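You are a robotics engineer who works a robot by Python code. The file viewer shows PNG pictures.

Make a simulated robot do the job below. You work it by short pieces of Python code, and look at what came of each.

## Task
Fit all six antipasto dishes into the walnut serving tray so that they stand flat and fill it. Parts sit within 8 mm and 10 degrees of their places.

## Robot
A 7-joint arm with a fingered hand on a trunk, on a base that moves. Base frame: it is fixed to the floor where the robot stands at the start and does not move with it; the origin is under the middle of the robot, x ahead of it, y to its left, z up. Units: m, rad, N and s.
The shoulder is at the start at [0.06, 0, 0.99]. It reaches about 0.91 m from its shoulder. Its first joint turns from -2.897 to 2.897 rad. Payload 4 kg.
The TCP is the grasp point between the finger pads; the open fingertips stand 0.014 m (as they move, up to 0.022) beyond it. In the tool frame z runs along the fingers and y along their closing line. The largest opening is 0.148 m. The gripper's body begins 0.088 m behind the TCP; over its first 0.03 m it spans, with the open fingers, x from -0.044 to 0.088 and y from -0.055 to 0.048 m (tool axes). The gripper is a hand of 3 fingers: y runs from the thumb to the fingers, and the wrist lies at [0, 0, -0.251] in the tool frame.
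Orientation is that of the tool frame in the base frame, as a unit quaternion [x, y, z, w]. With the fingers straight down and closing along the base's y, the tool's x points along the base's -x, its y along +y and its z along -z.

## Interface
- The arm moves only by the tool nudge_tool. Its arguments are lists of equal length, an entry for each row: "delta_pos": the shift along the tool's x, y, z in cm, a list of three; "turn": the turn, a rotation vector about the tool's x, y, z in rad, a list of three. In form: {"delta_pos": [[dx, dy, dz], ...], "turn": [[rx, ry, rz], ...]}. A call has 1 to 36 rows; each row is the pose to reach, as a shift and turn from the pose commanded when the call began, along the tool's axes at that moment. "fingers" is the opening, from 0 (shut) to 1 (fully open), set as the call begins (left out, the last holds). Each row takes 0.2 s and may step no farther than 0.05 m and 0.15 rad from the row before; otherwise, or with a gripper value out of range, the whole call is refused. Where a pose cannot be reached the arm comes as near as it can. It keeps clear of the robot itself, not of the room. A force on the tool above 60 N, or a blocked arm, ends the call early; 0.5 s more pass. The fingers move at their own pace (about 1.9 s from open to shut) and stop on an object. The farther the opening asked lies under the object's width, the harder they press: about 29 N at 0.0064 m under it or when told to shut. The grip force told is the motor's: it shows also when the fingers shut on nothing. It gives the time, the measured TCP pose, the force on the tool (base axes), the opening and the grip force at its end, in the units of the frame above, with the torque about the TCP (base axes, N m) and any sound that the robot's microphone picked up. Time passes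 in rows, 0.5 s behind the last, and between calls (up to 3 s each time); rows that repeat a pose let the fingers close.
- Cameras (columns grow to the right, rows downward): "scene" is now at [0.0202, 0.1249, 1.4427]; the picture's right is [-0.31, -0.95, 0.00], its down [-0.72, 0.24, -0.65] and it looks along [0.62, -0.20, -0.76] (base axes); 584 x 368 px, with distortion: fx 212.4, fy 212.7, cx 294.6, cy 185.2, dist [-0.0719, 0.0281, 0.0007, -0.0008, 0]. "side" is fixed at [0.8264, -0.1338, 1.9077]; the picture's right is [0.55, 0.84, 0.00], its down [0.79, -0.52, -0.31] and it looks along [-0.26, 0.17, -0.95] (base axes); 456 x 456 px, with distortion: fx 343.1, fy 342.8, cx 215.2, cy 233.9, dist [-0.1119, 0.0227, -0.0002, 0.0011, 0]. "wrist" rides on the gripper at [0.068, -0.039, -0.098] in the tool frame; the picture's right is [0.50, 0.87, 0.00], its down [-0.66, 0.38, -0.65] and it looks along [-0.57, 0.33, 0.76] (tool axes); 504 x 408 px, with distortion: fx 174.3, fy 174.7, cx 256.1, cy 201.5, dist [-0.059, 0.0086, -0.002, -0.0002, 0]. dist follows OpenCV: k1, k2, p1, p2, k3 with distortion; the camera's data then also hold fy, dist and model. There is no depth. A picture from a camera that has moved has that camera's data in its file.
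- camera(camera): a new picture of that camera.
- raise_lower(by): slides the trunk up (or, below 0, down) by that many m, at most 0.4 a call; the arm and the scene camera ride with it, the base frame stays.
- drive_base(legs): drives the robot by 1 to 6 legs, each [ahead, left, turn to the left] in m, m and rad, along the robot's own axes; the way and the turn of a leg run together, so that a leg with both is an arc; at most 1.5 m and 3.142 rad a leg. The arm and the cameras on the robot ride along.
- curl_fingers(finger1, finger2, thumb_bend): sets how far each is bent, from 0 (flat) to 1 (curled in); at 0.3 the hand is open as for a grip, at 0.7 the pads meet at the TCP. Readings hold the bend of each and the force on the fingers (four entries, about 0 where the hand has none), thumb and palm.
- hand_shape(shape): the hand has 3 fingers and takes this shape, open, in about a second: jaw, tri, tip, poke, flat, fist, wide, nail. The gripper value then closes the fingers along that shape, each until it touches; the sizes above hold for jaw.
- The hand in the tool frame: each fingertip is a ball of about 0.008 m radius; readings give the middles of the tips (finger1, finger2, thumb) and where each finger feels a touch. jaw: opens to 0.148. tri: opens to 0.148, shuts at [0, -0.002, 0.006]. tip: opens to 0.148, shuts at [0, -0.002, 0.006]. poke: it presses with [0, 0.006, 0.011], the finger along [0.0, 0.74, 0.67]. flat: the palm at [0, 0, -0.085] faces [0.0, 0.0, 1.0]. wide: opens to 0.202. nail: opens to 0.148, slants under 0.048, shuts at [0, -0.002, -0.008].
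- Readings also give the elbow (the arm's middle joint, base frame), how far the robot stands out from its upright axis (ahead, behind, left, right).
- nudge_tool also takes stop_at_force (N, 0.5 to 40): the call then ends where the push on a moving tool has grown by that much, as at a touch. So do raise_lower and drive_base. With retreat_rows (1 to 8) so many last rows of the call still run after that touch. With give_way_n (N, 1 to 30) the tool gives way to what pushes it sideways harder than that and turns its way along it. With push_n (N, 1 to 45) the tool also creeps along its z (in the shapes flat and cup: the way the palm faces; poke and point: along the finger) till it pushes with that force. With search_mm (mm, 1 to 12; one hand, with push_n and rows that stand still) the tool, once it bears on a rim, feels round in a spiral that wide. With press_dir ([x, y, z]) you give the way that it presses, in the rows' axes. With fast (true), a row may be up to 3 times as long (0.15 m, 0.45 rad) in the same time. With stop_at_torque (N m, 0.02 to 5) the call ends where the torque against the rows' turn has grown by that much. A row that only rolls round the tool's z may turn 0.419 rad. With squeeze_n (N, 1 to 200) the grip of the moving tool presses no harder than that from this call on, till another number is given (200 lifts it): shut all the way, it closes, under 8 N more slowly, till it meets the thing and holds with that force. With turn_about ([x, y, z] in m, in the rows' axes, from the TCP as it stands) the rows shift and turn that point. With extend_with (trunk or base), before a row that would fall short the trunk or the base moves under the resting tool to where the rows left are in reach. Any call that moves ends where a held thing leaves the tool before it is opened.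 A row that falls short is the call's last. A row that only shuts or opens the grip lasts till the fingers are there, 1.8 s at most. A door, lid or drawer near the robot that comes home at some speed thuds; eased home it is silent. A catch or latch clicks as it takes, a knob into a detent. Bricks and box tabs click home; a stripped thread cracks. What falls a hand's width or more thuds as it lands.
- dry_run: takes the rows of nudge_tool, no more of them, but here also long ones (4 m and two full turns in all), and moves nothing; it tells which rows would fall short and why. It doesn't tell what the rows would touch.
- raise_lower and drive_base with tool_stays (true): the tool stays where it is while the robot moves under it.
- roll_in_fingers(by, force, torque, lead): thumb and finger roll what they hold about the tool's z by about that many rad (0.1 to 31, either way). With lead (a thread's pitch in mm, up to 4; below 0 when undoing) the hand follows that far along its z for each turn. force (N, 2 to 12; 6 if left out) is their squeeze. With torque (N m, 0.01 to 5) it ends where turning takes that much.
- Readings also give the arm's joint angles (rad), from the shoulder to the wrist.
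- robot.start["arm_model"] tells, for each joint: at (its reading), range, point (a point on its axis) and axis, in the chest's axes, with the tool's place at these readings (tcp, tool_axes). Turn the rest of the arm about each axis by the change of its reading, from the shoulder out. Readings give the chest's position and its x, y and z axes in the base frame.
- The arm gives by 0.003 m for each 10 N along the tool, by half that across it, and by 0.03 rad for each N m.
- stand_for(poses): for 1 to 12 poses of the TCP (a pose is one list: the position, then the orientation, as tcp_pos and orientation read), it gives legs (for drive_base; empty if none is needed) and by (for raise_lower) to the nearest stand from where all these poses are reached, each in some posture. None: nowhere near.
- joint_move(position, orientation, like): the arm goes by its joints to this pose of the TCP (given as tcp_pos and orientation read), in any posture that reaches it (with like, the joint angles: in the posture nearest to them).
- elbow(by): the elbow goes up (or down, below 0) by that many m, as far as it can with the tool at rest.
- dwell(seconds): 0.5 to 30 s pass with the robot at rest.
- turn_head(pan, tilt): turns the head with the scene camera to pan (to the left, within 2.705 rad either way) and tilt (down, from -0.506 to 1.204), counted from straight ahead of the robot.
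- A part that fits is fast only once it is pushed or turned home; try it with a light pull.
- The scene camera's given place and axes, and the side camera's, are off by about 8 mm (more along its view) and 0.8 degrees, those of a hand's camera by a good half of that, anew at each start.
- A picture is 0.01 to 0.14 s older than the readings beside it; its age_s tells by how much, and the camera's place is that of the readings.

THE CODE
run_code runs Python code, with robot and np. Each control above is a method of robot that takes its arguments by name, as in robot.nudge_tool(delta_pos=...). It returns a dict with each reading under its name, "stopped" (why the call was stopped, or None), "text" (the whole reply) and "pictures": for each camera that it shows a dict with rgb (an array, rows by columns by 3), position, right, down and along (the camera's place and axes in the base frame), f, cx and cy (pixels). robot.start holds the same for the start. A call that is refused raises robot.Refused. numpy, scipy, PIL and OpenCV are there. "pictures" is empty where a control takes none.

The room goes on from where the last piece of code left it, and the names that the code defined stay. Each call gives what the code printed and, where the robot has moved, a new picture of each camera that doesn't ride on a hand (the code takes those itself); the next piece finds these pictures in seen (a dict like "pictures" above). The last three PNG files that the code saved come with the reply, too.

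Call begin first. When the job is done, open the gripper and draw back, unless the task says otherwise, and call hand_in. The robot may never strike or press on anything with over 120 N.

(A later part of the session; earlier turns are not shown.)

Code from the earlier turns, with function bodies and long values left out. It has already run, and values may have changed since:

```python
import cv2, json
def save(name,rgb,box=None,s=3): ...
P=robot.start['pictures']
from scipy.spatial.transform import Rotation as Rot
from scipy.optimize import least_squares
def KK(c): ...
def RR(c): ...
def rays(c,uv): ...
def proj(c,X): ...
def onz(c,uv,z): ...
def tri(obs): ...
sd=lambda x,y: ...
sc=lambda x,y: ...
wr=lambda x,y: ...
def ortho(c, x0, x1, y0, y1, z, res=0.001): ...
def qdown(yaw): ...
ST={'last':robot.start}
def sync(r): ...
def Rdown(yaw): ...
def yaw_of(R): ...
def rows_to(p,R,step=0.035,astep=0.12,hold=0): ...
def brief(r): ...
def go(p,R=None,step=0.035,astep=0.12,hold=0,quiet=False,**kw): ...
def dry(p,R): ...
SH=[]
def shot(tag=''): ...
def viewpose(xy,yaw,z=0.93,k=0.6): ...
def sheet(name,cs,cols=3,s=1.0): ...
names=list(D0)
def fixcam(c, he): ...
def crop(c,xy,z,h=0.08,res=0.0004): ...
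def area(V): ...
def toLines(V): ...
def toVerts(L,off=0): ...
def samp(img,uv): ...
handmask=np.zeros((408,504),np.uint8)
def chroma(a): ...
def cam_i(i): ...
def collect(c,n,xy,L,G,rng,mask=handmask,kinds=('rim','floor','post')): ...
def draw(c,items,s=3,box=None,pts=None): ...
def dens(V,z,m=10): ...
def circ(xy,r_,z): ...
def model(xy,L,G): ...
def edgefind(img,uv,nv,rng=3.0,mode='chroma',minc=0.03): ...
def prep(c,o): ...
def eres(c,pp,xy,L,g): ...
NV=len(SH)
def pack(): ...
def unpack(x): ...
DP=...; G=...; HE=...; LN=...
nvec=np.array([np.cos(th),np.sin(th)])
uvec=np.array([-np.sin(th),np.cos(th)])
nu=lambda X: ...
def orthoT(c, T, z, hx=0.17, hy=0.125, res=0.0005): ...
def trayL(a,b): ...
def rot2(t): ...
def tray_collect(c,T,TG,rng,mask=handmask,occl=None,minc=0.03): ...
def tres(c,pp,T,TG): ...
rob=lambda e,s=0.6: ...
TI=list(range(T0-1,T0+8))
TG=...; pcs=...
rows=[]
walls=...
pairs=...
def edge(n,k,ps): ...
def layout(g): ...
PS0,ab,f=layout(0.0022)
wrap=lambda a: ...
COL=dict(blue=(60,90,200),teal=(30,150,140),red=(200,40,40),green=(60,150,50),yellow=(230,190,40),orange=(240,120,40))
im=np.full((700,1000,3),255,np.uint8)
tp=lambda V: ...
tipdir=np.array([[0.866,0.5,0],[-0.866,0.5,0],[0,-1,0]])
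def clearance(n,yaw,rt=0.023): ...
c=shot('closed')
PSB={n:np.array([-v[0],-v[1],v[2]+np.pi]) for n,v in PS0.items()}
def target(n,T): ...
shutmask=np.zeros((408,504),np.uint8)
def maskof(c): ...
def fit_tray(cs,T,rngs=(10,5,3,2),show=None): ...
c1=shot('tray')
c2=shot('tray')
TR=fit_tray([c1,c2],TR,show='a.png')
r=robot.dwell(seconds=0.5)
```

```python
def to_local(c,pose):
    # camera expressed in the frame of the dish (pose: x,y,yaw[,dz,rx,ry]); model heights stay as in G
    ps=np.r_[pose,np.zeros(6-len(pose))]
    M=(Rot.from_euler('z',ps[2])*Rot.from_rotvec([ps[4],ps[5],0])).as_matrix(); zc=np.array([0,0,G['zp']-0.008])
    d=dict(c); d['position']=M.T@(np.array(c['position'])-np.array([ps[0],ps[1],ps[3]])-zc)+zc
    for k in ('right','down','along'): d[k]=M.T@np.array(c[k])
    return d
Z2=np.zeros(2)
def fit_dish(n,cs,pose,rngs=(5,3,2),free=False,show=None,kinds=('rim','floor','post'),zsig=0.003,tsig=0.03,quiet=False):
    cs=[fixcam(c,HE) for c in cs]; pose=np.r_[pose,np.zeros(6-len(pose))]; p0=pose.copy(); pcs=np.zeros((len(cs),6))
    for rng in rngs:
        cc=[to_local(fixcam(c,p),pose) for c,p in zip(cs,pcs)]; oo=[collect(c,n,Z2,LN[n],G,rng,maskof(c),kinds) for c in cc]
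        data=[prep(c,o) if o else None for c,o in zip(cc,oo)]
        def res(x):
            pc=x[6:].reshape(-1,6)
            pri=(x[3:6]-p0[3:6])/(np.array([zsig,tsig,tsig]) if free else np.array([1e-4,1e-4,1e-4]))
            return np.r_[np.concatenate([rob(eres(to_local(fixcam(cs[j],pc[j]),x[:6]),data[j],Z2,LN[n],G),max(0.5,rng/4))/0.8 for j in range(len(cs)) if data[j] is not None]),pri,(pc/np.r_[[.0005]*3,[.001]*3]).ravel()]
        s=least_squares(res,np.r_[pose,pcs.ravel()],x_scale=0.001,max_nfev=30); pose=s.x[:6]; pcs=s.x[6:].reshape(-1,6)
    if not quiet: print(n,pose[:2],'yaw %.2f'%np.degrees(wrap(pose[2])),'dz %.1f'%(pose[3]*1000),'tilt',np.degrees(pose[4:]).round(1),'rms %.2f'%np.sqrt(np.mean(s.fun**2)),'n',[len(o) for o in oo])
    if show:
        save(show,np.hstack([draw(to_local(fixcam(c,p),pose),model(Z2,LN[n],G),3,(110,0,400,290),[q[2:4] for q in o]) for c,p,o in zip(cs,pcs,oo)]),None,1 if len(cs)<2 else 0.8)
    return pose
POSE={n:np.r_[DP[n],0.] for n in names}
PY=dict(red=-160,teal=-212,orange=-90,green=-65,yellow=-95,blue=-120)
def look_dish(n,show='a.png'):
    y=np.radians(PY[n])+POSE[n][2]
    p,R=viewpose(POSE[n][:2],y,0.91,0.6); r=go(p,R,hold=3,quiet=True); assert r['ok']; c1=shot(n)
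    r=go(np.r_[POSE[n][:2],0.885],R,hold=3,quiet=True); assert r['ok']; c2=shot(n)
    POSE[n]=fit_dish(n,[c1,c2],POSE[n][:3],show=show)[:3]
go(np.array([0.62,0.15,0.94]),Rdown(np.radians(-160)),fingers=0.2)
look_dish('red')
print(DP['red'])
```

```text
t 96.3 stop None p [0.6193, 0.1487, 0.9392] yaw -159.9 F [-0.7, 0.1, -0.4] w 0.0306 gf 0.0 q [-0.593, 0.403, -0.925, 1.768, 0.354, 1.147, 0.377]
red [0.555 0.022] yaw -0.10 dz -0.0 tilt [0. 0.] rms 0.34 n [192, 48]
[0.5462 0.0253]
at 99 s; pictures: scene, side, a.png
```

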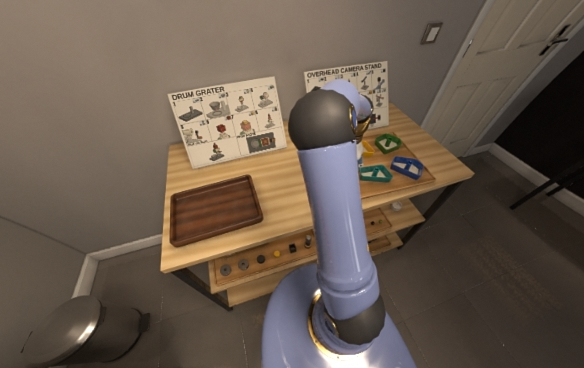

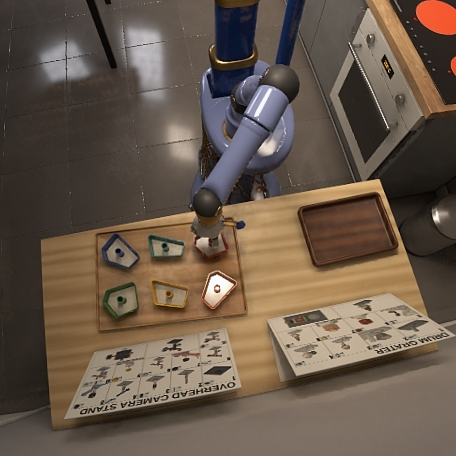

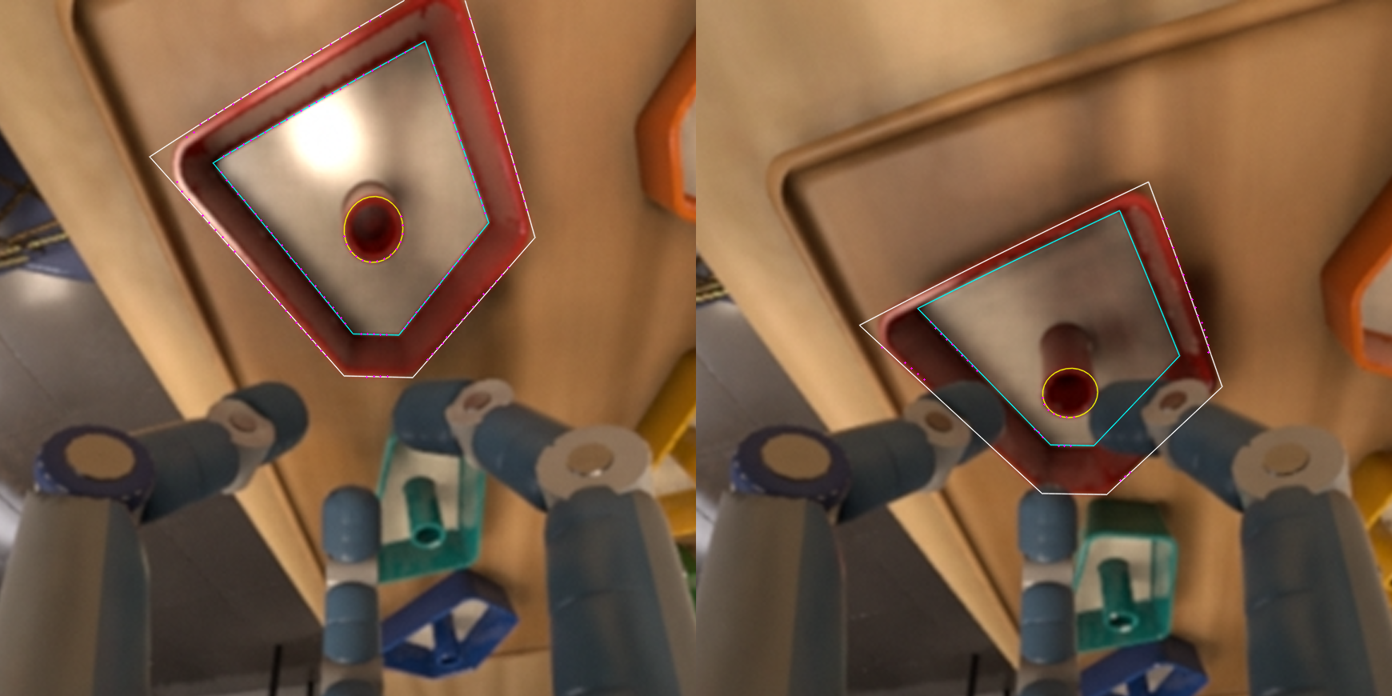

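```python
go(np.r_[POSE['red'][:2],0.878],hold=5,fingers=0.015)
r=go(np.r_[POSE['red'][:2],0.860],step=0.0015,stop_at_force=2.5,quiet=True)
r=robot.dwell(seconds=0.5); print(r['text'][:520]); sync(r)
c=shot('touch'); save('a.png',c['rgb'],(150,80,360,270),4)
go(np.r_[POSE['red'][:2],0.885],Rdown(np.radians(PY['red'])))
```

```text
t 100.9 stop None p [0.5541, 0.0218, 0.8771] yaw -159.7 F [0.2, -0.1, 0.4] w 0.0 gf 26.1 q [-0.173, 0.579, -0.843, 1.731, 0.492, 1.056, -0.019]
!! short/stopped 0.0066 0.006 time: 103.3
tcp_pos: [0.555, 0.0217, 0.8666]
orientation: [0.984, 0.176, 0.001, -0.001]
force: [0.3, 0.2, 1.9]
moment: [0.0, -0.01, -0.01]
grip_width: 0.0
gripper_force: 29.0
shape: tri
bend: [0.71, 0.71, 0.7]
finger forces: [0.0, 0.1, 0.1, 0.1, 0.0, 0.0]
fingertips: [[0.0039, 0.0038, 0.0063], [-0.0046, 0.003, 0.006], [0.0, -0.0052, 0.0051]]
joint angles: [-0.162, 0.595, -0.829, 1.742, 0.504, 1.03
time: 103.8
tcp_pos: [0.555, 0.0217, 0.8666]
orientation: [0.984, 0.176, 0.001, -0.001]
force: [0.3, 0.0, 1.3]
mean force: [0.07, -0.01, 1.57]
moment: [0.0, 0.02, -0.01]
grip_width: 0.0
gripper_force: 29.4
shape: tri
bend: [0.71, 0.71, 0.7]
finger forces: [0.0, 0.0, 0.0, 0.0, 0.0, 0.0]
fingertips: [[0.0039, 0.0038, 0.0063], [-0.0046, 0.003, 0.006], [0.0, -0.0052, 0.0051]]
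joint angles: [-0.162, 0.595, -0.829, 1.742, 0.504, 1.031, -0.031]
elbow: [0.4417, 0.2943, 1.2556]
trunk travel left (down, up): [-0.426, 0.164]

t 104.5 stop None p [0.5544, 0.0224, 0.8852] yaw -160.3 F [0.0, 0.6, -0.5] w 0.0 gf 29.1 q [-0.175, 0.569, -0.846, 1.717, 0.478, 1.073, -0.002]
at 104 s; pictures: scene, side, a.png
```

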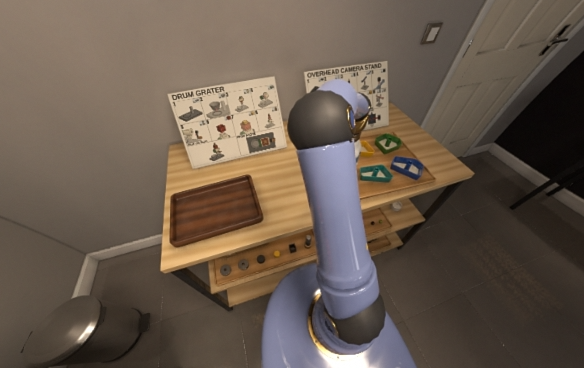

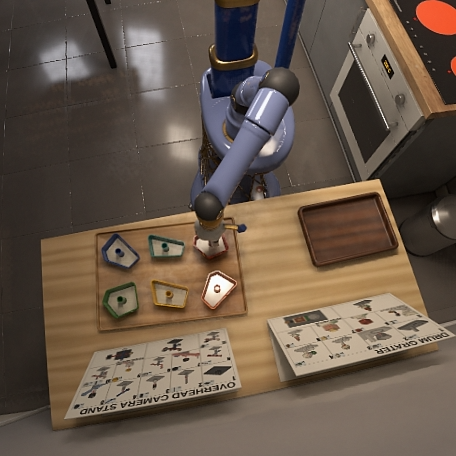

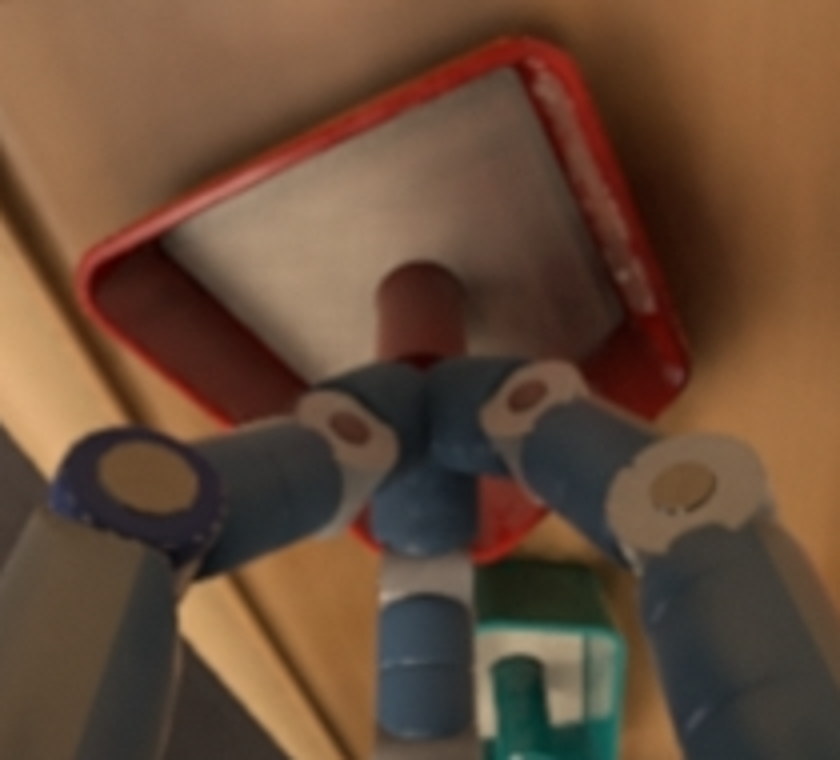

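```python
def grasp(n,z=0.848,op=0.21,sq=15):
    R=Rdown(np.radians(PY[n])+POSE[n][2]); xy=POSE[n][:2]
    go(np.r_[xy,0.875],R,hold=3,fingers=op,quiet=True)
    r=go(np.r_[xy,z],R,step=0.004,hold=2,stop_at_force=4)
    print('   forces',r['finger forces']); assert r['ok']
    c=shot('pre')
    r=go(ST['p'],hold=7,fingers=0.0,squeeze_n=sq)
    print('   tips',r['fingertips'],r['finger forces'],r.get('touch'),r.get('mean force'))
    return r
r=grasp('red'); c=shot('grip'); save('a.png',c['rgb'],(110,40,400,270),3)
zg=r['tcp_pos'][2]
r=go(ST['p']+[0,0,0.05],step=0.008,hold=4); print(r['fingertips'],r['finger forces'],r.get('mean force'))
c=shot('held'); save('b.png',c['rgb'],(110,40,400,270),3)
```

```text
t 107.4 stop None p [0.5551, 0.0201, 0.8467] yaw -160.3 F [0.8, -0.7, 0.3] w 0.0301 gf 0.1 q [-0.141, 0.621, -0.801, 1.759, 0.525, 0.988, -0.037]
   forces [0.0, 0.0, 0.0, 0.1, 0.0, 0.0]
t 109.6 stop None p [0.5551, 0.02, 0.8466] yaw -160.3 F [0.5, 0.4, -0.5] w 0.0141 gf 10.6 q [-0.141, 0.621, -0.801, 1.759, 0.525, 0.988, -0.037]
   tips [[0.0137, 0.0087, 0.0053], [-0.0132, 0.0073, 0.006], [-0.0001, -0.0138, 0.0064]] [9.1, 10.1, 0.0, 0.1, 10.1, 0.0] [[0.0094, 0.006, 0.005], [-0.0078, 0.0035, 0.0067], [0.0008, -0.0087, 0.0058]] [0.23, 0.09, 0.14]
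t 111.9 stop None p [0.5543, 0.0201, 0.8979] yaw -160.2 F [-0.1, 0.7, -0.8] w 0.0143 gf 14.8 q [-0.168, 0.552, -0.843, 1.695, 0.45, 1.108, 0.017]
[[0.0137, 0.0087, 0.0053], [-0.0132, 0.0077, 0.0056], [-0.0001, -0.0138, 0.0064]] [12.8, 13.6, 0.1, 0.0, 14.3, 0.0] [-0.1, 0.03, -0.96]
at 112 s; pictures: scene, side, a.png, b.png
```

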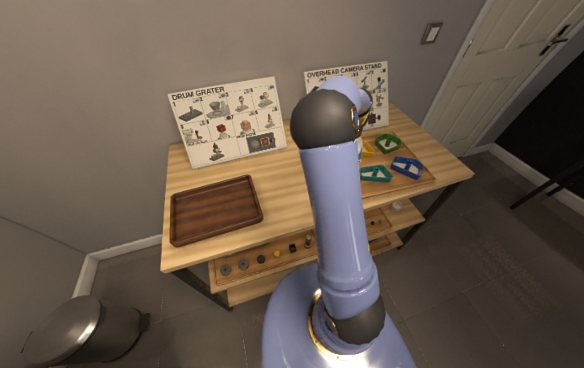

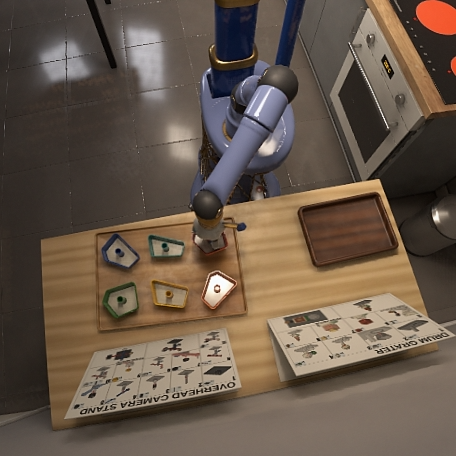

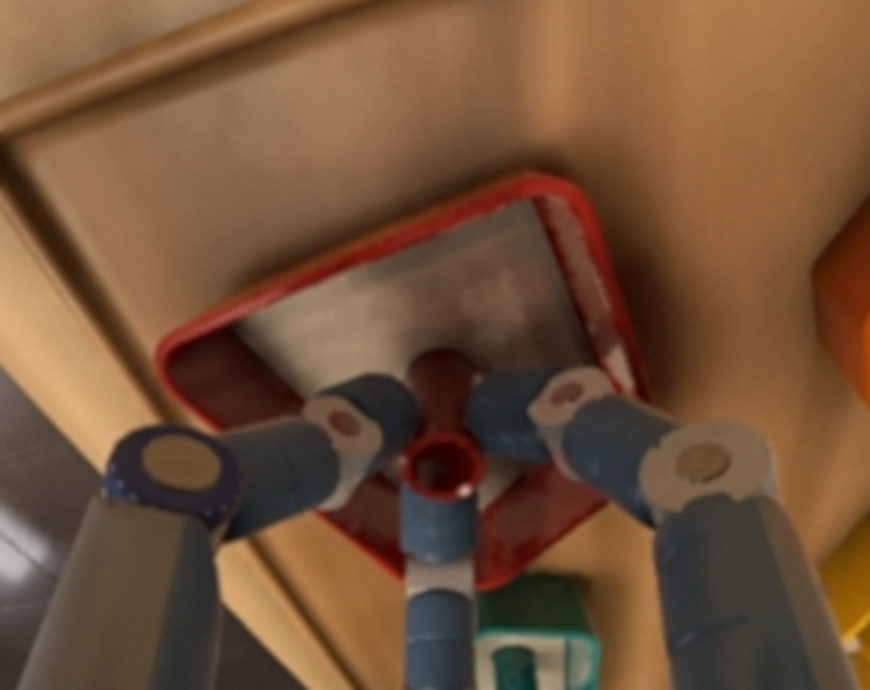

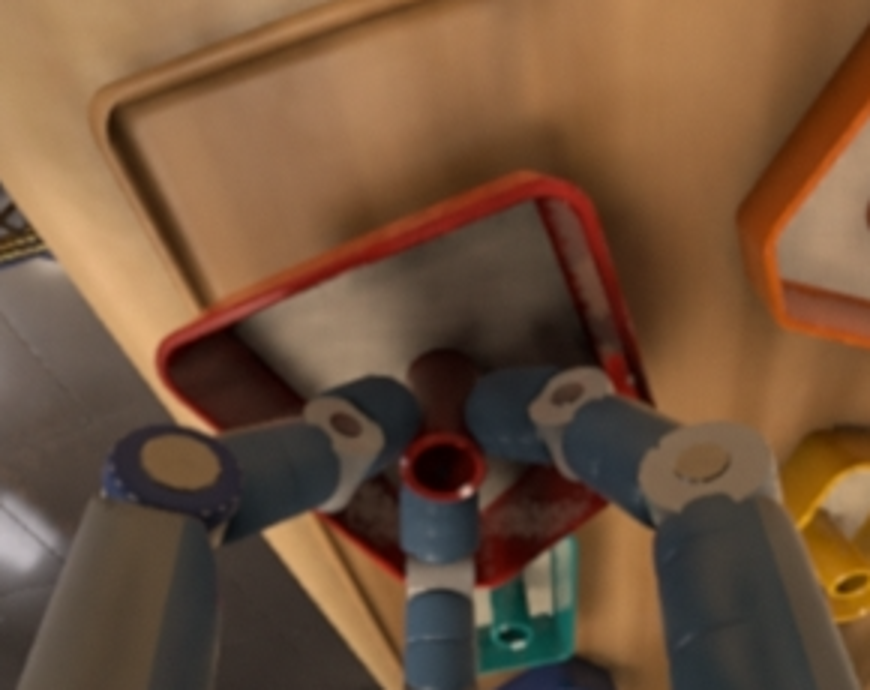

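```python
G['t']=0.0035; G['zi']=G['zr']
def pts_edges(c,X,N,rng,mask,mode,minc):
    img=np.asarray(c['rgb'],float); cp=np.array(c['position'])
    uv=proj(c,X); uv2=proj(c,X+0.001*N)
    tv=proj(c,X+0.001*np.cross(N,[0,0,1.]))-uv; tv/=np.linalg.norm(tv,axis=1)[:,None]
    nv=np.c_[-tv[:,1],tv[:,0]]; sg=((uv2-uv)*nv).sum(1); nv*=np.sign(sg)[:,None]; sc_=np.abs(sg)
    pc=(X-cp)@RR(c).T
    ok=(uv[:,0]>5)&(uv[:,0]<498)&(uv[:,1]>5)&(uv[:,1]<402)&(pc[:,2]>0.03)&(sc_>0.35)
    ok[ok]&=mask[uv[ok,1].astype(int),uv[ok,0].astype(int)]==0
    if not ok.any(): return []
    o,g,b=edgefind(img,uv[ok],nv[ok],rng,mode,minc)
    return [(p_[0],p_[1],s_) for p_,s_ in zip((uv[ok]+o[:,None]*nv[ok])[g],sc_[ok][g])]
_collect=collect
def collect(c,n,xy,L,G,rng,mask=handmask,kinds=('rim','floor','post')):
    out=_collect(c,n,xy,L,G,rng,mask,kinds); cp=np.array(c['position']); NN=np.c_[np.cos(L[:,0]),np.sin(L[:,0])]
    if 'inner' in kinds:
        V=toVerts(L,-G['t'])+xy
        for k in range(len(L)):
            a,b=V[k],V[(k+1)%len(L)]; ln=np.linalg.norm(b-a)
            if ln<0.018: continue
            s_=np.arange(0.007,ln-0.007,0.003)/ln; X=np.c_[a+s_[:,None]*(b-a),np.full(len(s_),G['zi'])]
            Y=X+(X-cp)*((G['zi']-G['zf'])/(cp[2]-G['zi']))
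            keep=(((Y[:,:2]-xy)@NN.T-L[:,1])<-G['ins']-0.001).all(1)
            for f_ in np.linspace(0,1,5): keep&=np.linalg.norm((X+(Y-X)*f_)[:,:2]-xy,axis=1)>G['rp']+0.004
            if keep.any(): out+=[('inner',k,*p) for p in pts_edges(c,X[keep],np.tile([*NN[k],0],(keep.sum(),1)),rng,mask,'chroma',0.015)]
    if 'ring' in kinds:
        a=np.linspace(0,2*np.pi,24,endpoint=False); N=np.c_[np.cos(a),np.sin(a),0*a]; X=np.array([*xy,G['zp']])+N*G['rp']
        keep=((cp-X)[:,:2]*N[:,:2]).sum(1)<0.01
        out+=[('post',0,*p) for p in pts_edges(c,X[keep],N[keep],min(rng,3),np.zeros_like(mask),'chroma',0.015)]
    return out
def prep(c,o):
    kind=np.array([dict(rim=0,floor=1,post=2,inner=3)[p[0]] for p in o]);k=np.array([p[1] for p in o])
    return kind,k,rays(c,[p[2:4] for p in o])@RR(c).T,np.array([p[4] for p in o])
def eres(c,pp,xy,L,g):
    kind,k,dc,sc_=pp; d=dc@np.array([c['right'],c['down'],c['along']]); z=np.array([g['zr'],g['zf'],g['zp'],g['zi']])[kind]
    X=(c['position']+d*((z-c['position'][2])/d[:,2])[:,None])[:,:2]-xy
    e=X[:,0]*np.cos(L[k,0])+X[:,1]*np.sin(L[k,0])-L[k,1]+np.array([0,g['ins'],0,g['t']])[kind]
    e=np.where(kind==2,np.linalg.norm(X,axis=1)-g['rp'],e)
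    return e*1000*sc_
for rng in (3,2):
    data=[(cam_i(i),n,o) for i in range(NV) for n in names for o in [collect(cam_i(i),n,DP[n],LN[n],G,rng,handmask,('inner',))] if o]
    data=[(c,n,prep(c,o)) for c,n,o in data]
    s=least_squares(lambda x:np.concatenate([rob(eres(c,pp,DP[n],LN[n],{**G,'t':x[0],'zi':x[1]})) for c,n,pp in data]),[G['t'],G['zi']],x_scale=0.001)
    G['t'],G['zi']=map(float,s.x); print(len(s.fun),s.x,np.sqrt(np.mean(s.fun**2)))
gripmask=np.zeros((408,504),np.uint8)
cv2.fillPoly(gripmask,[np.array([(140,190),(152,177),(185,180),(208,167),(232,160),(252,166),(254,188),(232,205),(192,222),(185,408),(90,408),(120,240)]),np.array([(262,168),(275,158),(315,157),(330,175),(368,176),(378,215),(410,320),(420,408),(325,408),(322,215),(295,198),(262,190)]),np.array([(238,194),(274,194),(278,340),(236,340)]),np.array([(60,330),(450,330),(450,408),(60,408)])],1)
def maskof(c): return handmask if c['w']>0.1 else (shutmask if c['w']>0.022 else gripmask)
ALL=('rim','floor','inner','ring')
print(POSE['red'])
pp=fit_dish('red',[SH[-3]],POSE['red'],kinds=ALL,rngs=(3,2,2),show='a.png')
pg=fit_dish('red',[SH[-2]],pp,kinds=ALL,rngs=(3,2,2),free=True)
pg0=fit_dish('red',[SH[-2]],pp,kinds=ALL,rngs=(3,2,2))
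ph=fit_dish('red',[SH[-1]],pg+[0,0,0,SH[-1]['tcp'][2]-SH[-2]['tcp'][2],0,0],kinds=ALL,rngs=(3,2,2),free=True,show='b.png')
for c in SH[-3:]: print(c['tcp'],c['position'])
```

```text
1453 [0.003  0.8406] 0.30116059133543993
1511 [0.003  0.8406] 0.284985644023767
[ 0.555   0.022  -0.0018]
red [0.5552 0.0228] yaw -1.07 dz -0.0 tilt [0. 0.] rms 0.30 n [35]
red [0.5576 0.0213] yaw -0.74 dz 1.1 tilt [ 1.  -2.3] rms 0.41 n [55]
red [0.5571 0.0205] yaw -2.80 dz -0.0 tilt [ 0. -0.] rms 0.35 n [76]
red [0.5553 0.0202] yaw -1.87 dz 51.2 tilt [ 1.2 -3.1] rms 0.41 n [67]
[0.5551 0.0201 0.8467] [0.6068 0.0812 0.945 ]
[0.5551 0.02   0.8466] [0.6068 0.0811 0.945 ]
[0.5543 0.0201 0.8979] [0.6054 0.0805 0.9952]
at 112 s; pictures: a.png, b.png
```

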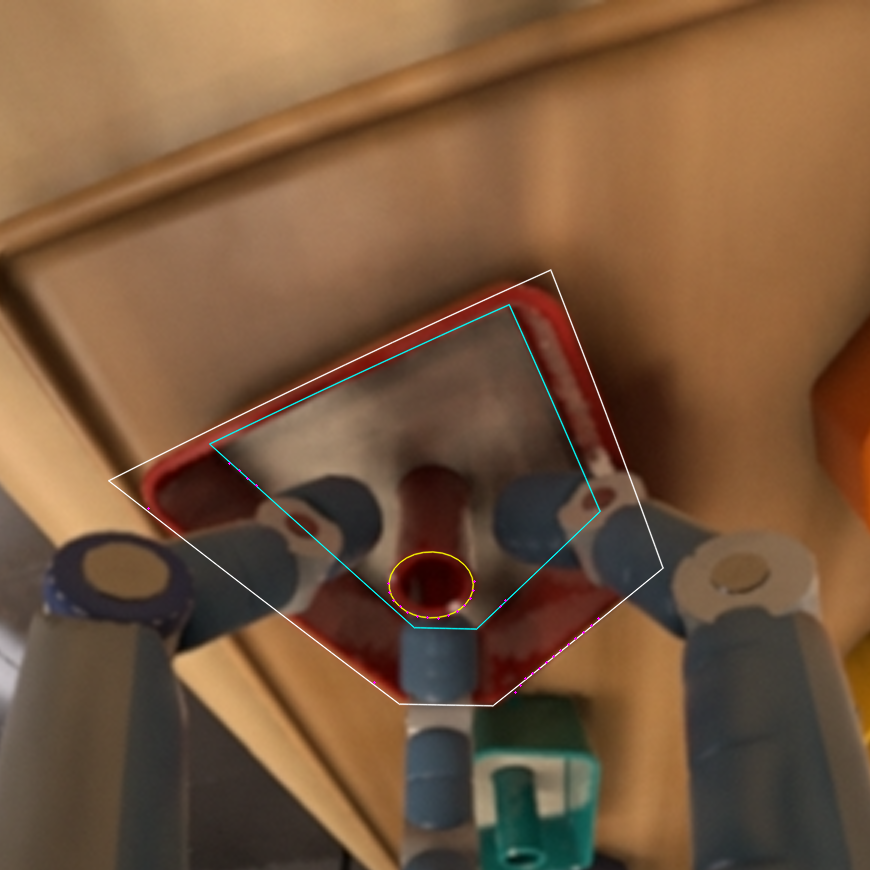

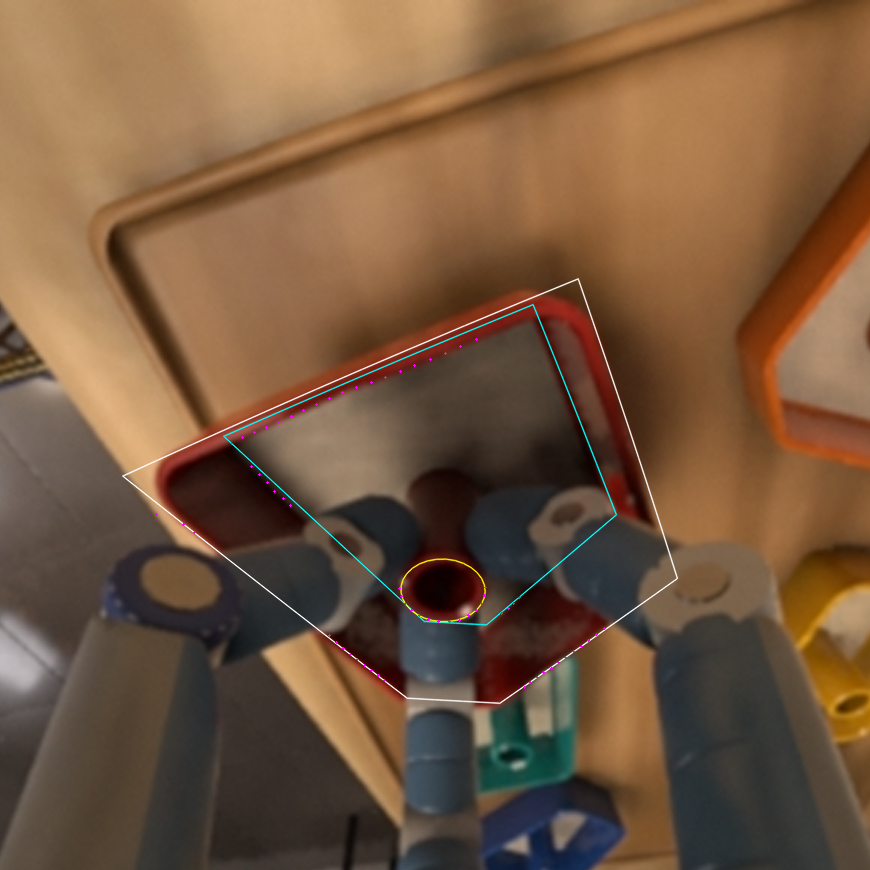

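```python
def collect(c,n,xy,L,G,rng,mask=handmask,kinds=('rim','floor','post')):
    out=[]; cp=np.array(c['position']); NN=np.c_[np.cos(L[:,0]),np.sin(L[:,0])]
    ins_=lambda Y:((Y[:,:2]-xy)@NN.T-L[:,1]).max(1)
    at=lambda X,z:X+(cp-X)*((z-X[:,2])/(cp[2]-X[:,2]))[:,None]
    def nopost(X,z0,m=0.003):
        keep=np.ones(len(X),bool)
        for zz in np.linspace(z0,G['zp'],10): keep&=np.linalg.norm(at(X,zz)[:,:2]-xy,axis=1)>G['rp']+m
        return keep
    for kind,z,off,m in [('rim',G['zr'],0,0.010),('floor',G['zf'],-G['ins'],0.004),('inner',G['zi'],-G['t'],0.007)]:
        if kind not in kinds: continue
        V=toVerts(L,off)+xy
        for k in range(len(L)):
            a,b=V[k],V[(k+1)%len(L)]; ln=np.linalg.norm(b-a)
            if ln<2*m+0.002: continue
            side=(cp[:2]-a)@NN[k]
            s_=np.arange(m,ln-m,0.0025)/ln; X=np.c_[a+s_[:,None]*(b-a),np.full(len(s_),z)]
            keep=nopost(X,G['zf'] if kind!='rim' else z)
            if kind=='rim': keep&=side<0.006
            if kind=='floor': keep&=ins_(at(X,G['zr']))<-G['t']-0.0025
            if kind=='inner': keep&=ins_(at(X,G['zf']))<-G['ins']-0.0005
            if keep.any(): out+=[(kind,k,*p) for p in pts_edges(c,X[keep],np.tile([*NN[k],0],(keep.sum(),1)),rng,mask,'rgb' if kind=='floor' else 'chroma',0.035 if kind=='floor' else 0.012)]
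    a=np.linspace(0,2*np.pi,24,endpoint=False); N=np.c_[np.cos(a),np.sin(a),0*a]; X=np.array([*xy,G['zp']])+N*G['rp']; fac=((cp-X)[:,:2]*N[:,:2]).sum(1)
    if 'post' in kinds:
        keep=(fac<-0.005)&(ins_(at(X,G['zf']))<-G['ins']-0.003)
        if keep.any(): out+=[('post',0,*p) for p in pts_edges(c,X[keep],N[keep],rng,mask,'chroma',0.015)]
    if 'ring' in kinds:
        keep=fac<0.01
        out+=[('post',0,*p) for p in pts_edges(c,X[keep],N[keep],min(rng,3),np.zeros_like(mask),'chroma',0.015)]
    if 'foot' in kinds:
        X=np.array([*xy,G['zf']])+N*G['rp']; keep=(fac>0.03)&(ins_(at(X,G['zr']))<-G['t']-0.003)
        if keep.any(): out+=[('foot',0,*p) for p in pts_edges(c,X[keep],N[keep],min(rng,3),np.zeros_like(mask),'rgb',0.03)]
    return out
def prep(c,o):
    kind=np.array([dict(rim=0,floor=1,post=2,inner=3,foot=4)[p[0]] for p in o]);k=np.array([p[1] for p in o])
    return kind,k,rays(c,[p[2:4] for p in o])@RR(c).T,np.array([p[4] for p in o])
def eres(c,pp,xy,L,g):
    kind,k,dc,sc_=pp; d=dc@np.array([c['right'],c['down'],c['along']]); z=np.array([g['zr'],g['zf'],g['zp'],g['zi'],g['zf']])[kind]
    X=(c['position']+d*((z-c['position'][2])/d[:,2])[:,None])[:,:2]-xy
    e=X[:,0]*np.cos(L[k,0])+X[:,1]*np.sin(L[k,0])-L[k,1]+np.array([0,g['ins'],0,g['t'],0])[kind]
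    e=np.where((kind==2)|(kind==4),np.linalg.norm(X,axis=1)-g['rp'],e)
    return e*1000*sc_
ALL=('rim','floor','inner','ring','foot')
pp=fit_dish('red',[SH[-3]],POSE['red'],kinds=ALL,rngs=(3,2,2),show='a.png')
pg0=fit_dish('red',[SH[-2]],pp,kinds=ALL,rngs=(4,3,2,2))
pg=fit_dish('red',[SH[-2]],pg0,kinds=ALL,rngs=(2,2),free=True,tsig=0.02)
ph0=fit_dish('red',[SH[-1]],pg0+[0,0,0,SH[-1]['tcp'][2]-SH[-2]['tcp'][2],0,0],kinds=ALL,rngs=(3,2,2),show='b.png')
ph=fit_dish('red',[SH[-1]],ph0,kinds=ALL,rngs=(2,2),free=True,tsig=0.02)
```

```text
red [0.556  0.0237] yaw 0.44 dz -0.0 tilt [-0. -0.] rms 0.50 n [73]
red [0.5572 0.0204] yaw -2.58 dz -0.0 tilt [ 0. -0.] rms 0.50 n [118]
red [0.5571 0.0207] yaw -1.99 dz 0.4 tilt [ 0.6 -1.6] rms 0.49 n [122]
red [0.555 0.02 ] yaw -3.30 dz 51.3 tilt [ 0. -0.] rms 0.41 n [107]
red [0.5549 0.02  ] yaw -3.04 dz 50.7 tilt [ 0.3 -0.3] rms 0.38 n [108]
at 112 s; pictures: a.png, b.png
```

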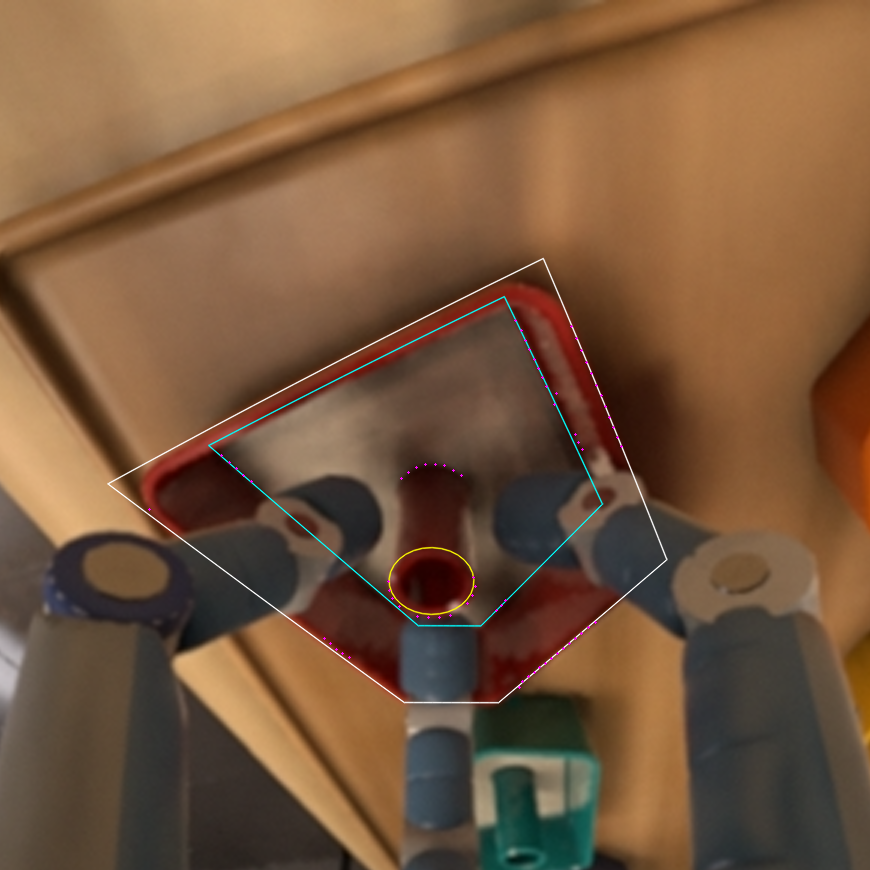

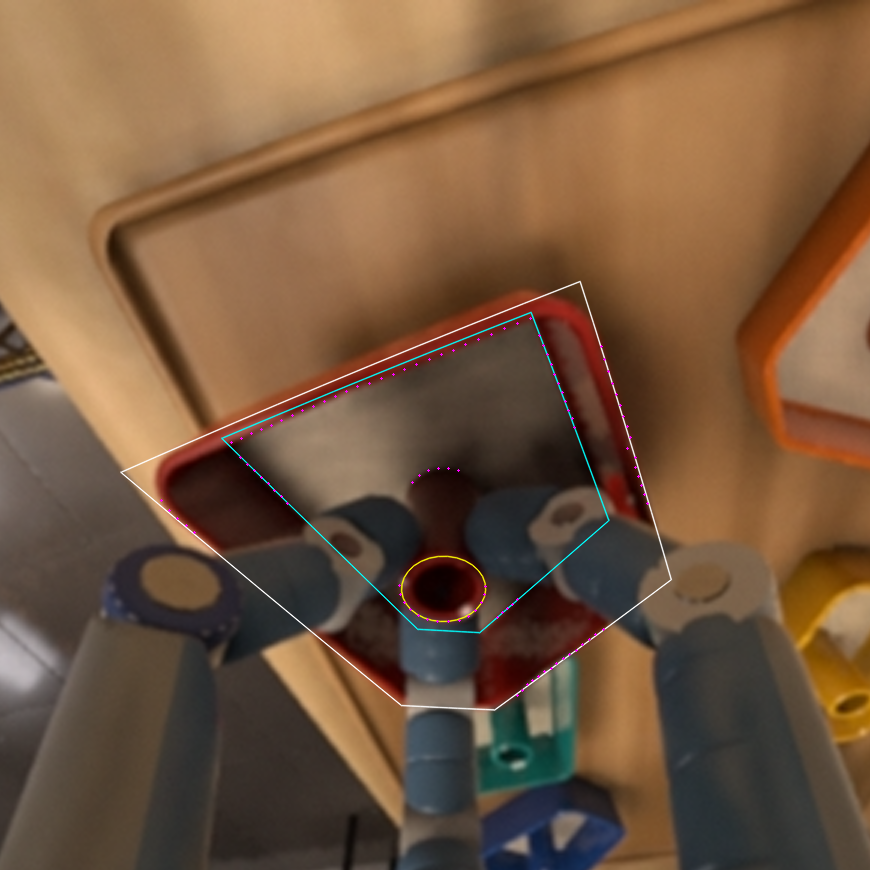

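```python
H={}
def set_hold(n,pose,c):
    y=yaw_of(Rot.from_quat(c['q'])); H.update(n=n,xy=rot2(-y)@(pose[:2]-c['tcp'][:2]),yaw=pose[2]-y,dz=pose[3]-c['tcp'][2])
def hold_guess(c):
    y=yaw_of(Rot.from_quat(c['q'])); return np.r_[c['tcp'][:2]+rot2(y)@H['xy'],H['yaw']+y,H['dz']+c['tcp'][2],0,0]
def tcp_for(t):
    y=t[2]-H['yaw']; return t[:2]-rot2(y)@H['xy'],Rdown(y)
def overlay(c,pose,name,s=3,box=(60,20,450,290)):
    cc=fixcam(c,HE); items=[(dens(toVerts(trayL(TG['a'],TG['b']))@rot2(TR[2]).T+TR[:2],TG['z']-0.001),(0,255,0))]
    for m in names:
        t=target(m,TR); items.append((dens(toVerts(LN[m])@rot2(t[2]).T+t[:2],G['zr']),(255,255,0) if m==H.get('n') else (120,120,120)))
    items=[(X,col) for X,col in items if (((X-cc['position'])@RR(cc).T)[:,2]>0.03).all()]
    if pose is not None: items.append((dens(toVerts(LN[H['n']])@rot2(pose[2]).T+pose[:2],G['zr']+pose[3]),(255,255,255)))
    save(name,draw(cc,items,s,box),None,1)
def check(show=None,rngs=(3,2,2)):
    c=shot('hold'); n=H['n']; pose=fit_dish(n,[c],hold_guess(c),kinds=ALL,rngs=rngs,quiet=True); t=target(n,TR)
    e=np.r_[t[:2]-pose[:2],wrap(t[2]-pose[2])]; g=hold_guess(c)
    print('  err mm',(e[:2]*1000).round(1),'deg %.2f'%np.degrees(e[2]),'| vs hold model',((pose[:2]-g[:2])*1000).round(1),'%.2f'%np.degrees(wrap(pose[2]-g[2])),'z',c['tcp'][2])
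    if show: overlay(c,pose,show)
    return e,pose,c
def correct(e,z=None,k=1.0,**kw):
    p=ST['p']+np.r_[k*e[:2],0]
    if z is not None: p[2]=z
    return go(p,Rot.from_euler('z',k*e[2])*ST['R'],**kw)
set_hold('red',ph0,SH[-1]); print(H)
def carry():
    xy,R=tcp_for(target(H['n'],TR))
    go(np.r_[ST['p'][:2],0.925],quiet=True)
    t=dry(np.r_[xy,0.925],R); assert t.startswith('every row'),t
    r=go(np.r_[xy,0.925],R,step=0.025,astep=0.09,quiet=True); assert r['ok']
    r=go(np.r_[xy,0.895],R,step=0.01,hold=3); assert r['ok']
carry(); e,pose,c=check('a.png'); fit_tray([c],TR,rngs=(3,2))
```

```text
{'n': 'red', 'xy': array([-0.0006,  0.0003]), 'yaw': np.float64(2.738231123983999), 'dz': np.float64(-0.8466323368851361)}
t 117.9 stop None p [0.7472, 0.3751, 0.895] yaw -72.8 F [1.1, -1.3, -0.5] w 0.0148 gf 15.4 q [-0.712, 0.543, -0.428, 1.555, 0.248, 1.093, -0.473]
  err mm [-2.4  1.9] deg 2.57 | vs hold model [ 0.7 -0.8] -2.42 z 0.895
tray [0.6975 0.4214] -138.30 rms 0.00 pts/edge [0, 2, 0, 0] pc 0.0
at 118 s; pictures: scene, side, a.png
```

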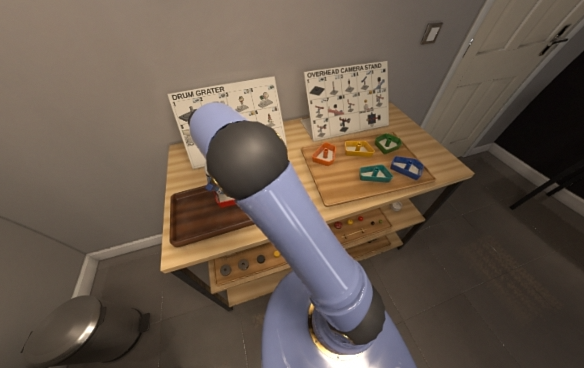

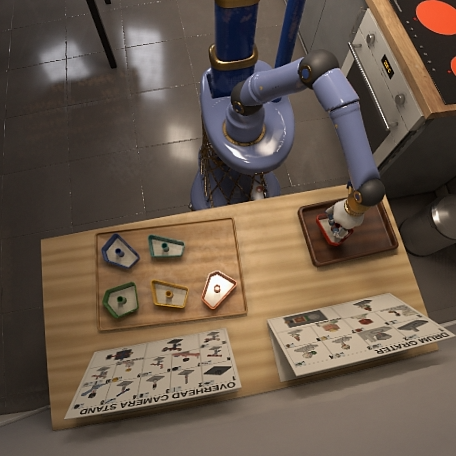

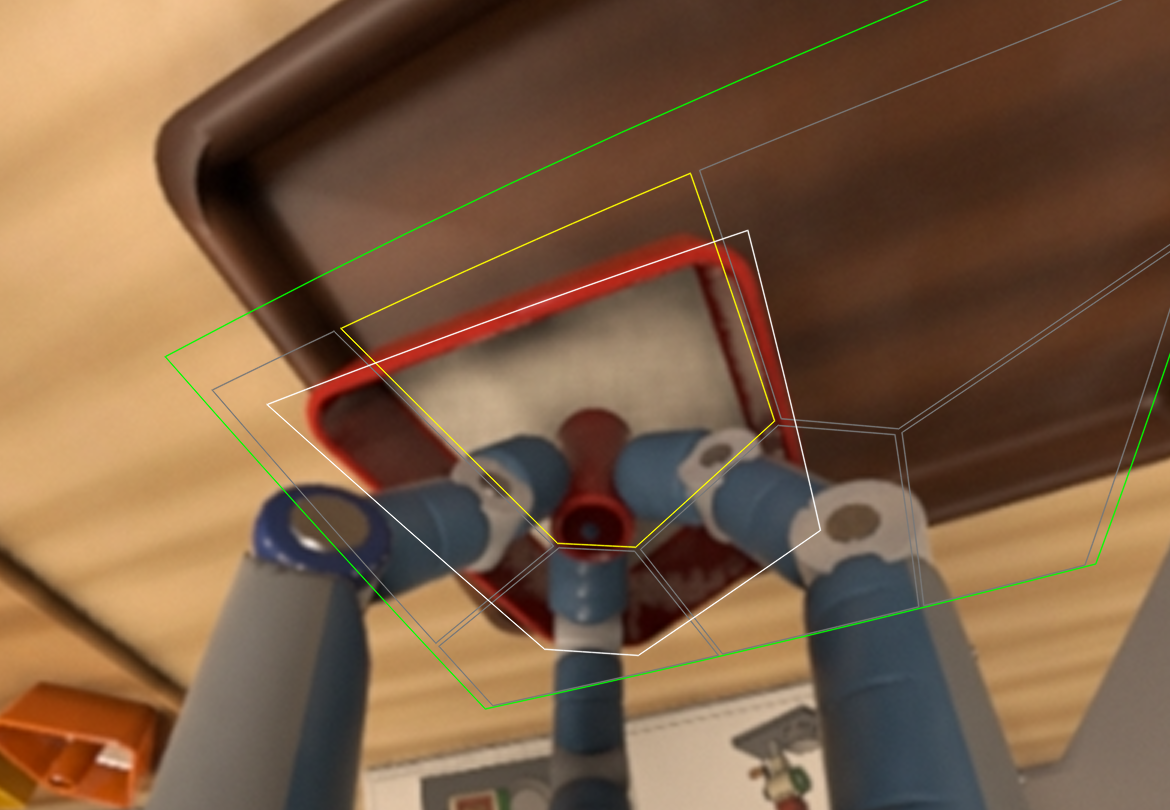

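```python
go(np.r_[ST['p'][:2],0.96],hold=2)
S1=robot.camera(camera='side')['pictures']['side']
a=orthoT(P['side'],TR,0.833,0.22,0.2,0.0007); b=orthoT(S1,TR,0.833,0.22,0.2,0.0007)
save('a.png',np.hstack([a,b]),None,1)
c1=shot('tray'); 
save('b.png',np.hstack([orthoT(fixcam(c1,HE),TR,0.831,0.22,0.2,0.0007),orthoT(fixcam(c,HE),TR,0.831,0.22,0.2,0.0007)]),None,1)
```

```text
t 119.1 stop None p [0.7453, 0.3753, 0.9591] yaw -72.8 F [0.7, -0.2, -0.7] w 0.0148 gf 15.0 q [-0.709, 0.485, -0.433, 1.436, 0.209, 1.272, -0.44]
at 119 s; pictures: scene, side, a.png, b.png
```

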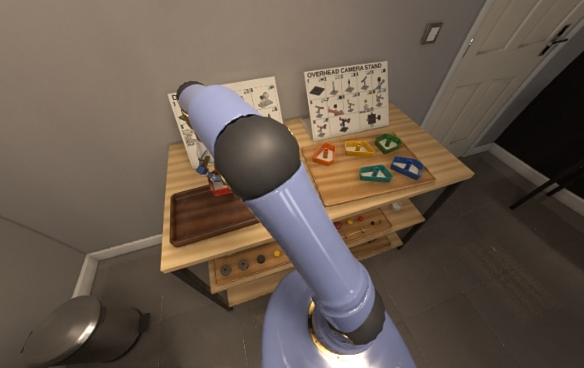

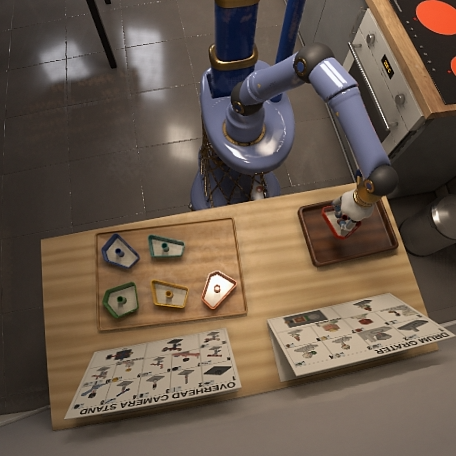

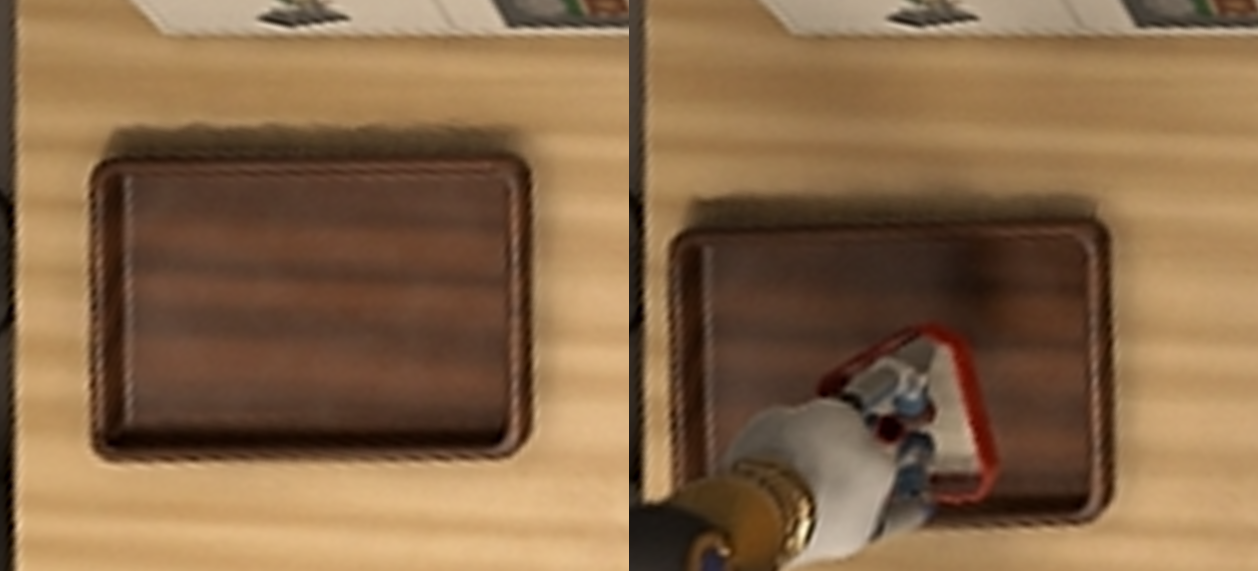

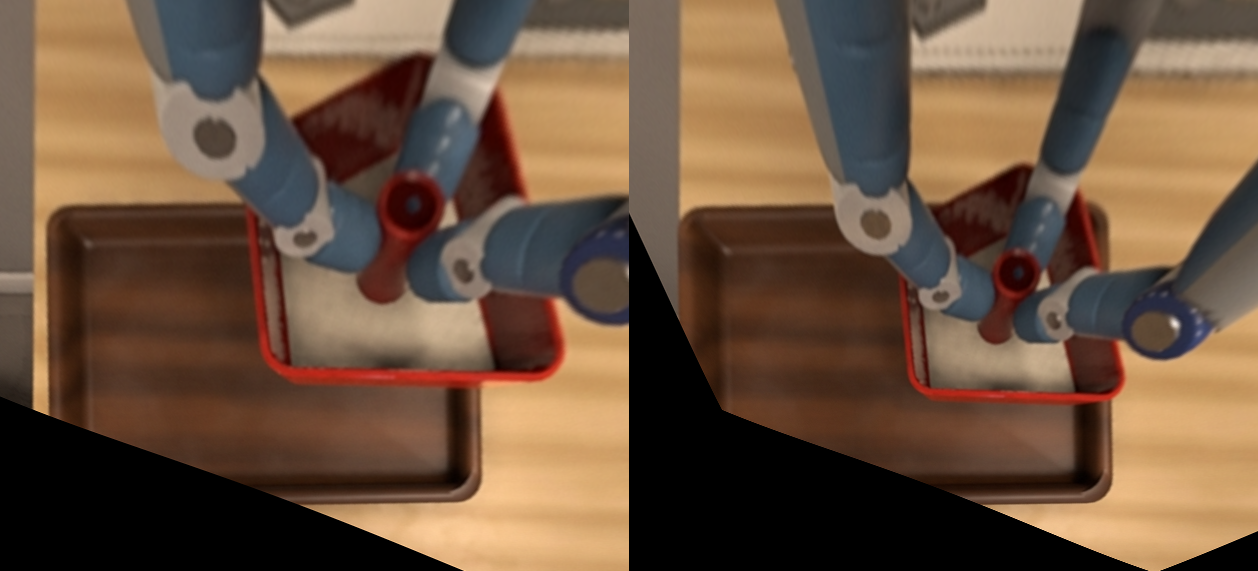

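```python
TR_orig=TR.copy()
_maskof=maskof
def dishmask(c,n,pose,dil=5):
    V=toVerts(LN[n])@rot2(pose[2]).T+pose[:2]; dz=pose[3] if len(pose)>3 else 0
    X=np.r_[dens(V,G['zr']+dz),dens(toVerts(LN[n],-0.004)@rot2(pose[2]).T+pose[:2],0.809+dz)]
    m=np.zeros((408,504),np.uint8); cv2.fillConvexPoly(m,cv2.convexHull(np.round(proj(fixcam(c,HE),X)).astype(np.int32)),1)
    return cv2.dilate(m,np.ones((2*dil+1,2*dil+1),np.uint8))
def maskof(c): return _maskof(c)|c['occl'] if 'occl' in c else _maskof(c)
def heldshot():
    c=shot('tray'); c['occl']=dishmask(c,H['n'],hold_guess(c)); return c
T1=np.r_[TR[:2]+rot2(TR[2])@[-0.0345,-0.0475],TR[2]+0.015]
c1['occl']=dishmask(c1,'red',hold_guess(c1))
go(np.r_[T1[:2]+0.06*nvec-0.02*uvec,0.96],Rdown(np.radians(-60)),hold=3); c2=heldshot()
go(np.r_[T1[:2]-0.05*uvec,0.96],Rdown(np.radians(-140)),astep=0.09,hold=3); c3=heldshot()
TR=fit_tray([c1,c2,c3],T1,show='a.png')
print('shift mm',rot2(-TR_orig[2])@(TR[:2]-TR_orig[:2])*1000,np.linalg.norm(TR[:2]-TR_orig[:2]),np.degrees(TR[2]-TR_orig[2]))
```

```text
t 120.4 stop None p [0.8168, 0.3957, 0.9598] yaw -60.0 F [0.4, -0.6, -0.5] w 0.0149 gf 14.7 q [-0.618, 0.728, -0.347, 1.012, 0.232, 1.443, -0.6]
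t 124.3 stop None p [0.7512, 0.3887, 0.9602] yaw -140.2 F [-0.9, -0.1, -1.4] w 0.0149 gf 14.5 q [-0.883, 0.546, -0.667, 1.412, 0.337, 1.302, 0.675]
tray [0.7694 0.4384] -111.31 rms 0.24 pts/edge [46, 81, 62, 55] pc 0.0011
shift mm [-35.3345 -47.7906] 0.05943457798785144 0.9610819772215491
at 124 s; pictures: scene, side
```

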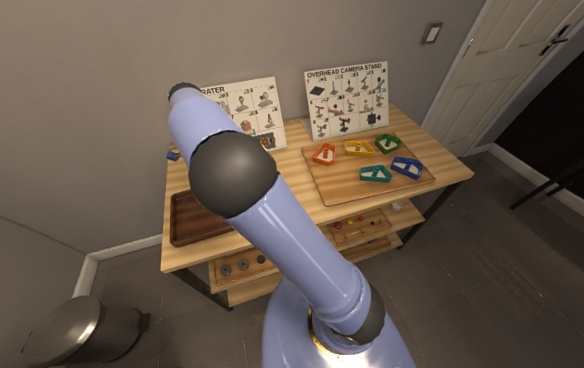

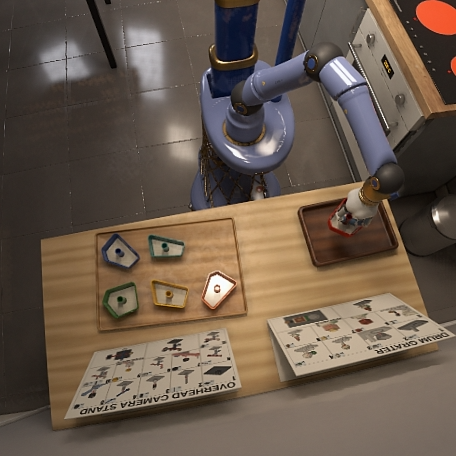

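```python
def rehold(show=None):
    c=shot('hold'); g=hold_guess(c); pose=fit_dish(H['n'],[c],g,kinds=ALL,rngs=(5,3,2,2),show=show)
    print('  change',((pose[:2]-g[:2])*1000).round(1),'%.2f'%np.degrees(wrap(pose[2]-g[2]))); set_hold(H['n'],pose,c); return pose
rehold('b.png')
carry(); e,pose,c=check('a.png'); print(ST['last']['fingertips'])
```

```text
red [0.7529 0.3889] yaw 14.81 dz 113.5 tilt [-0. -0.] rms 0.55 n [112]
  change [1.1 0. ] -1.85
t 129.6 stop None p [0.716, 0.4235, 0.8935] yaw -69.9 F [-0.1, 0.7, -1.4] w 0.0149 gf 15.1 q [-0.833, 0.468, -0.415, 1.676, 0.208, 1.047, -0.398]
  err mm [-1.7  1.6] deg 0.51 | vs hold model [0.3 0. ] -0.49 z 0.8935
[[0.013, 0.0079, 0.0054], [-0.0132, 0.0062, 0.0066], [-0.0001, -0.0138, 0.0064]]
at 130 s; pictures: scene, side, b.png, a.png
```

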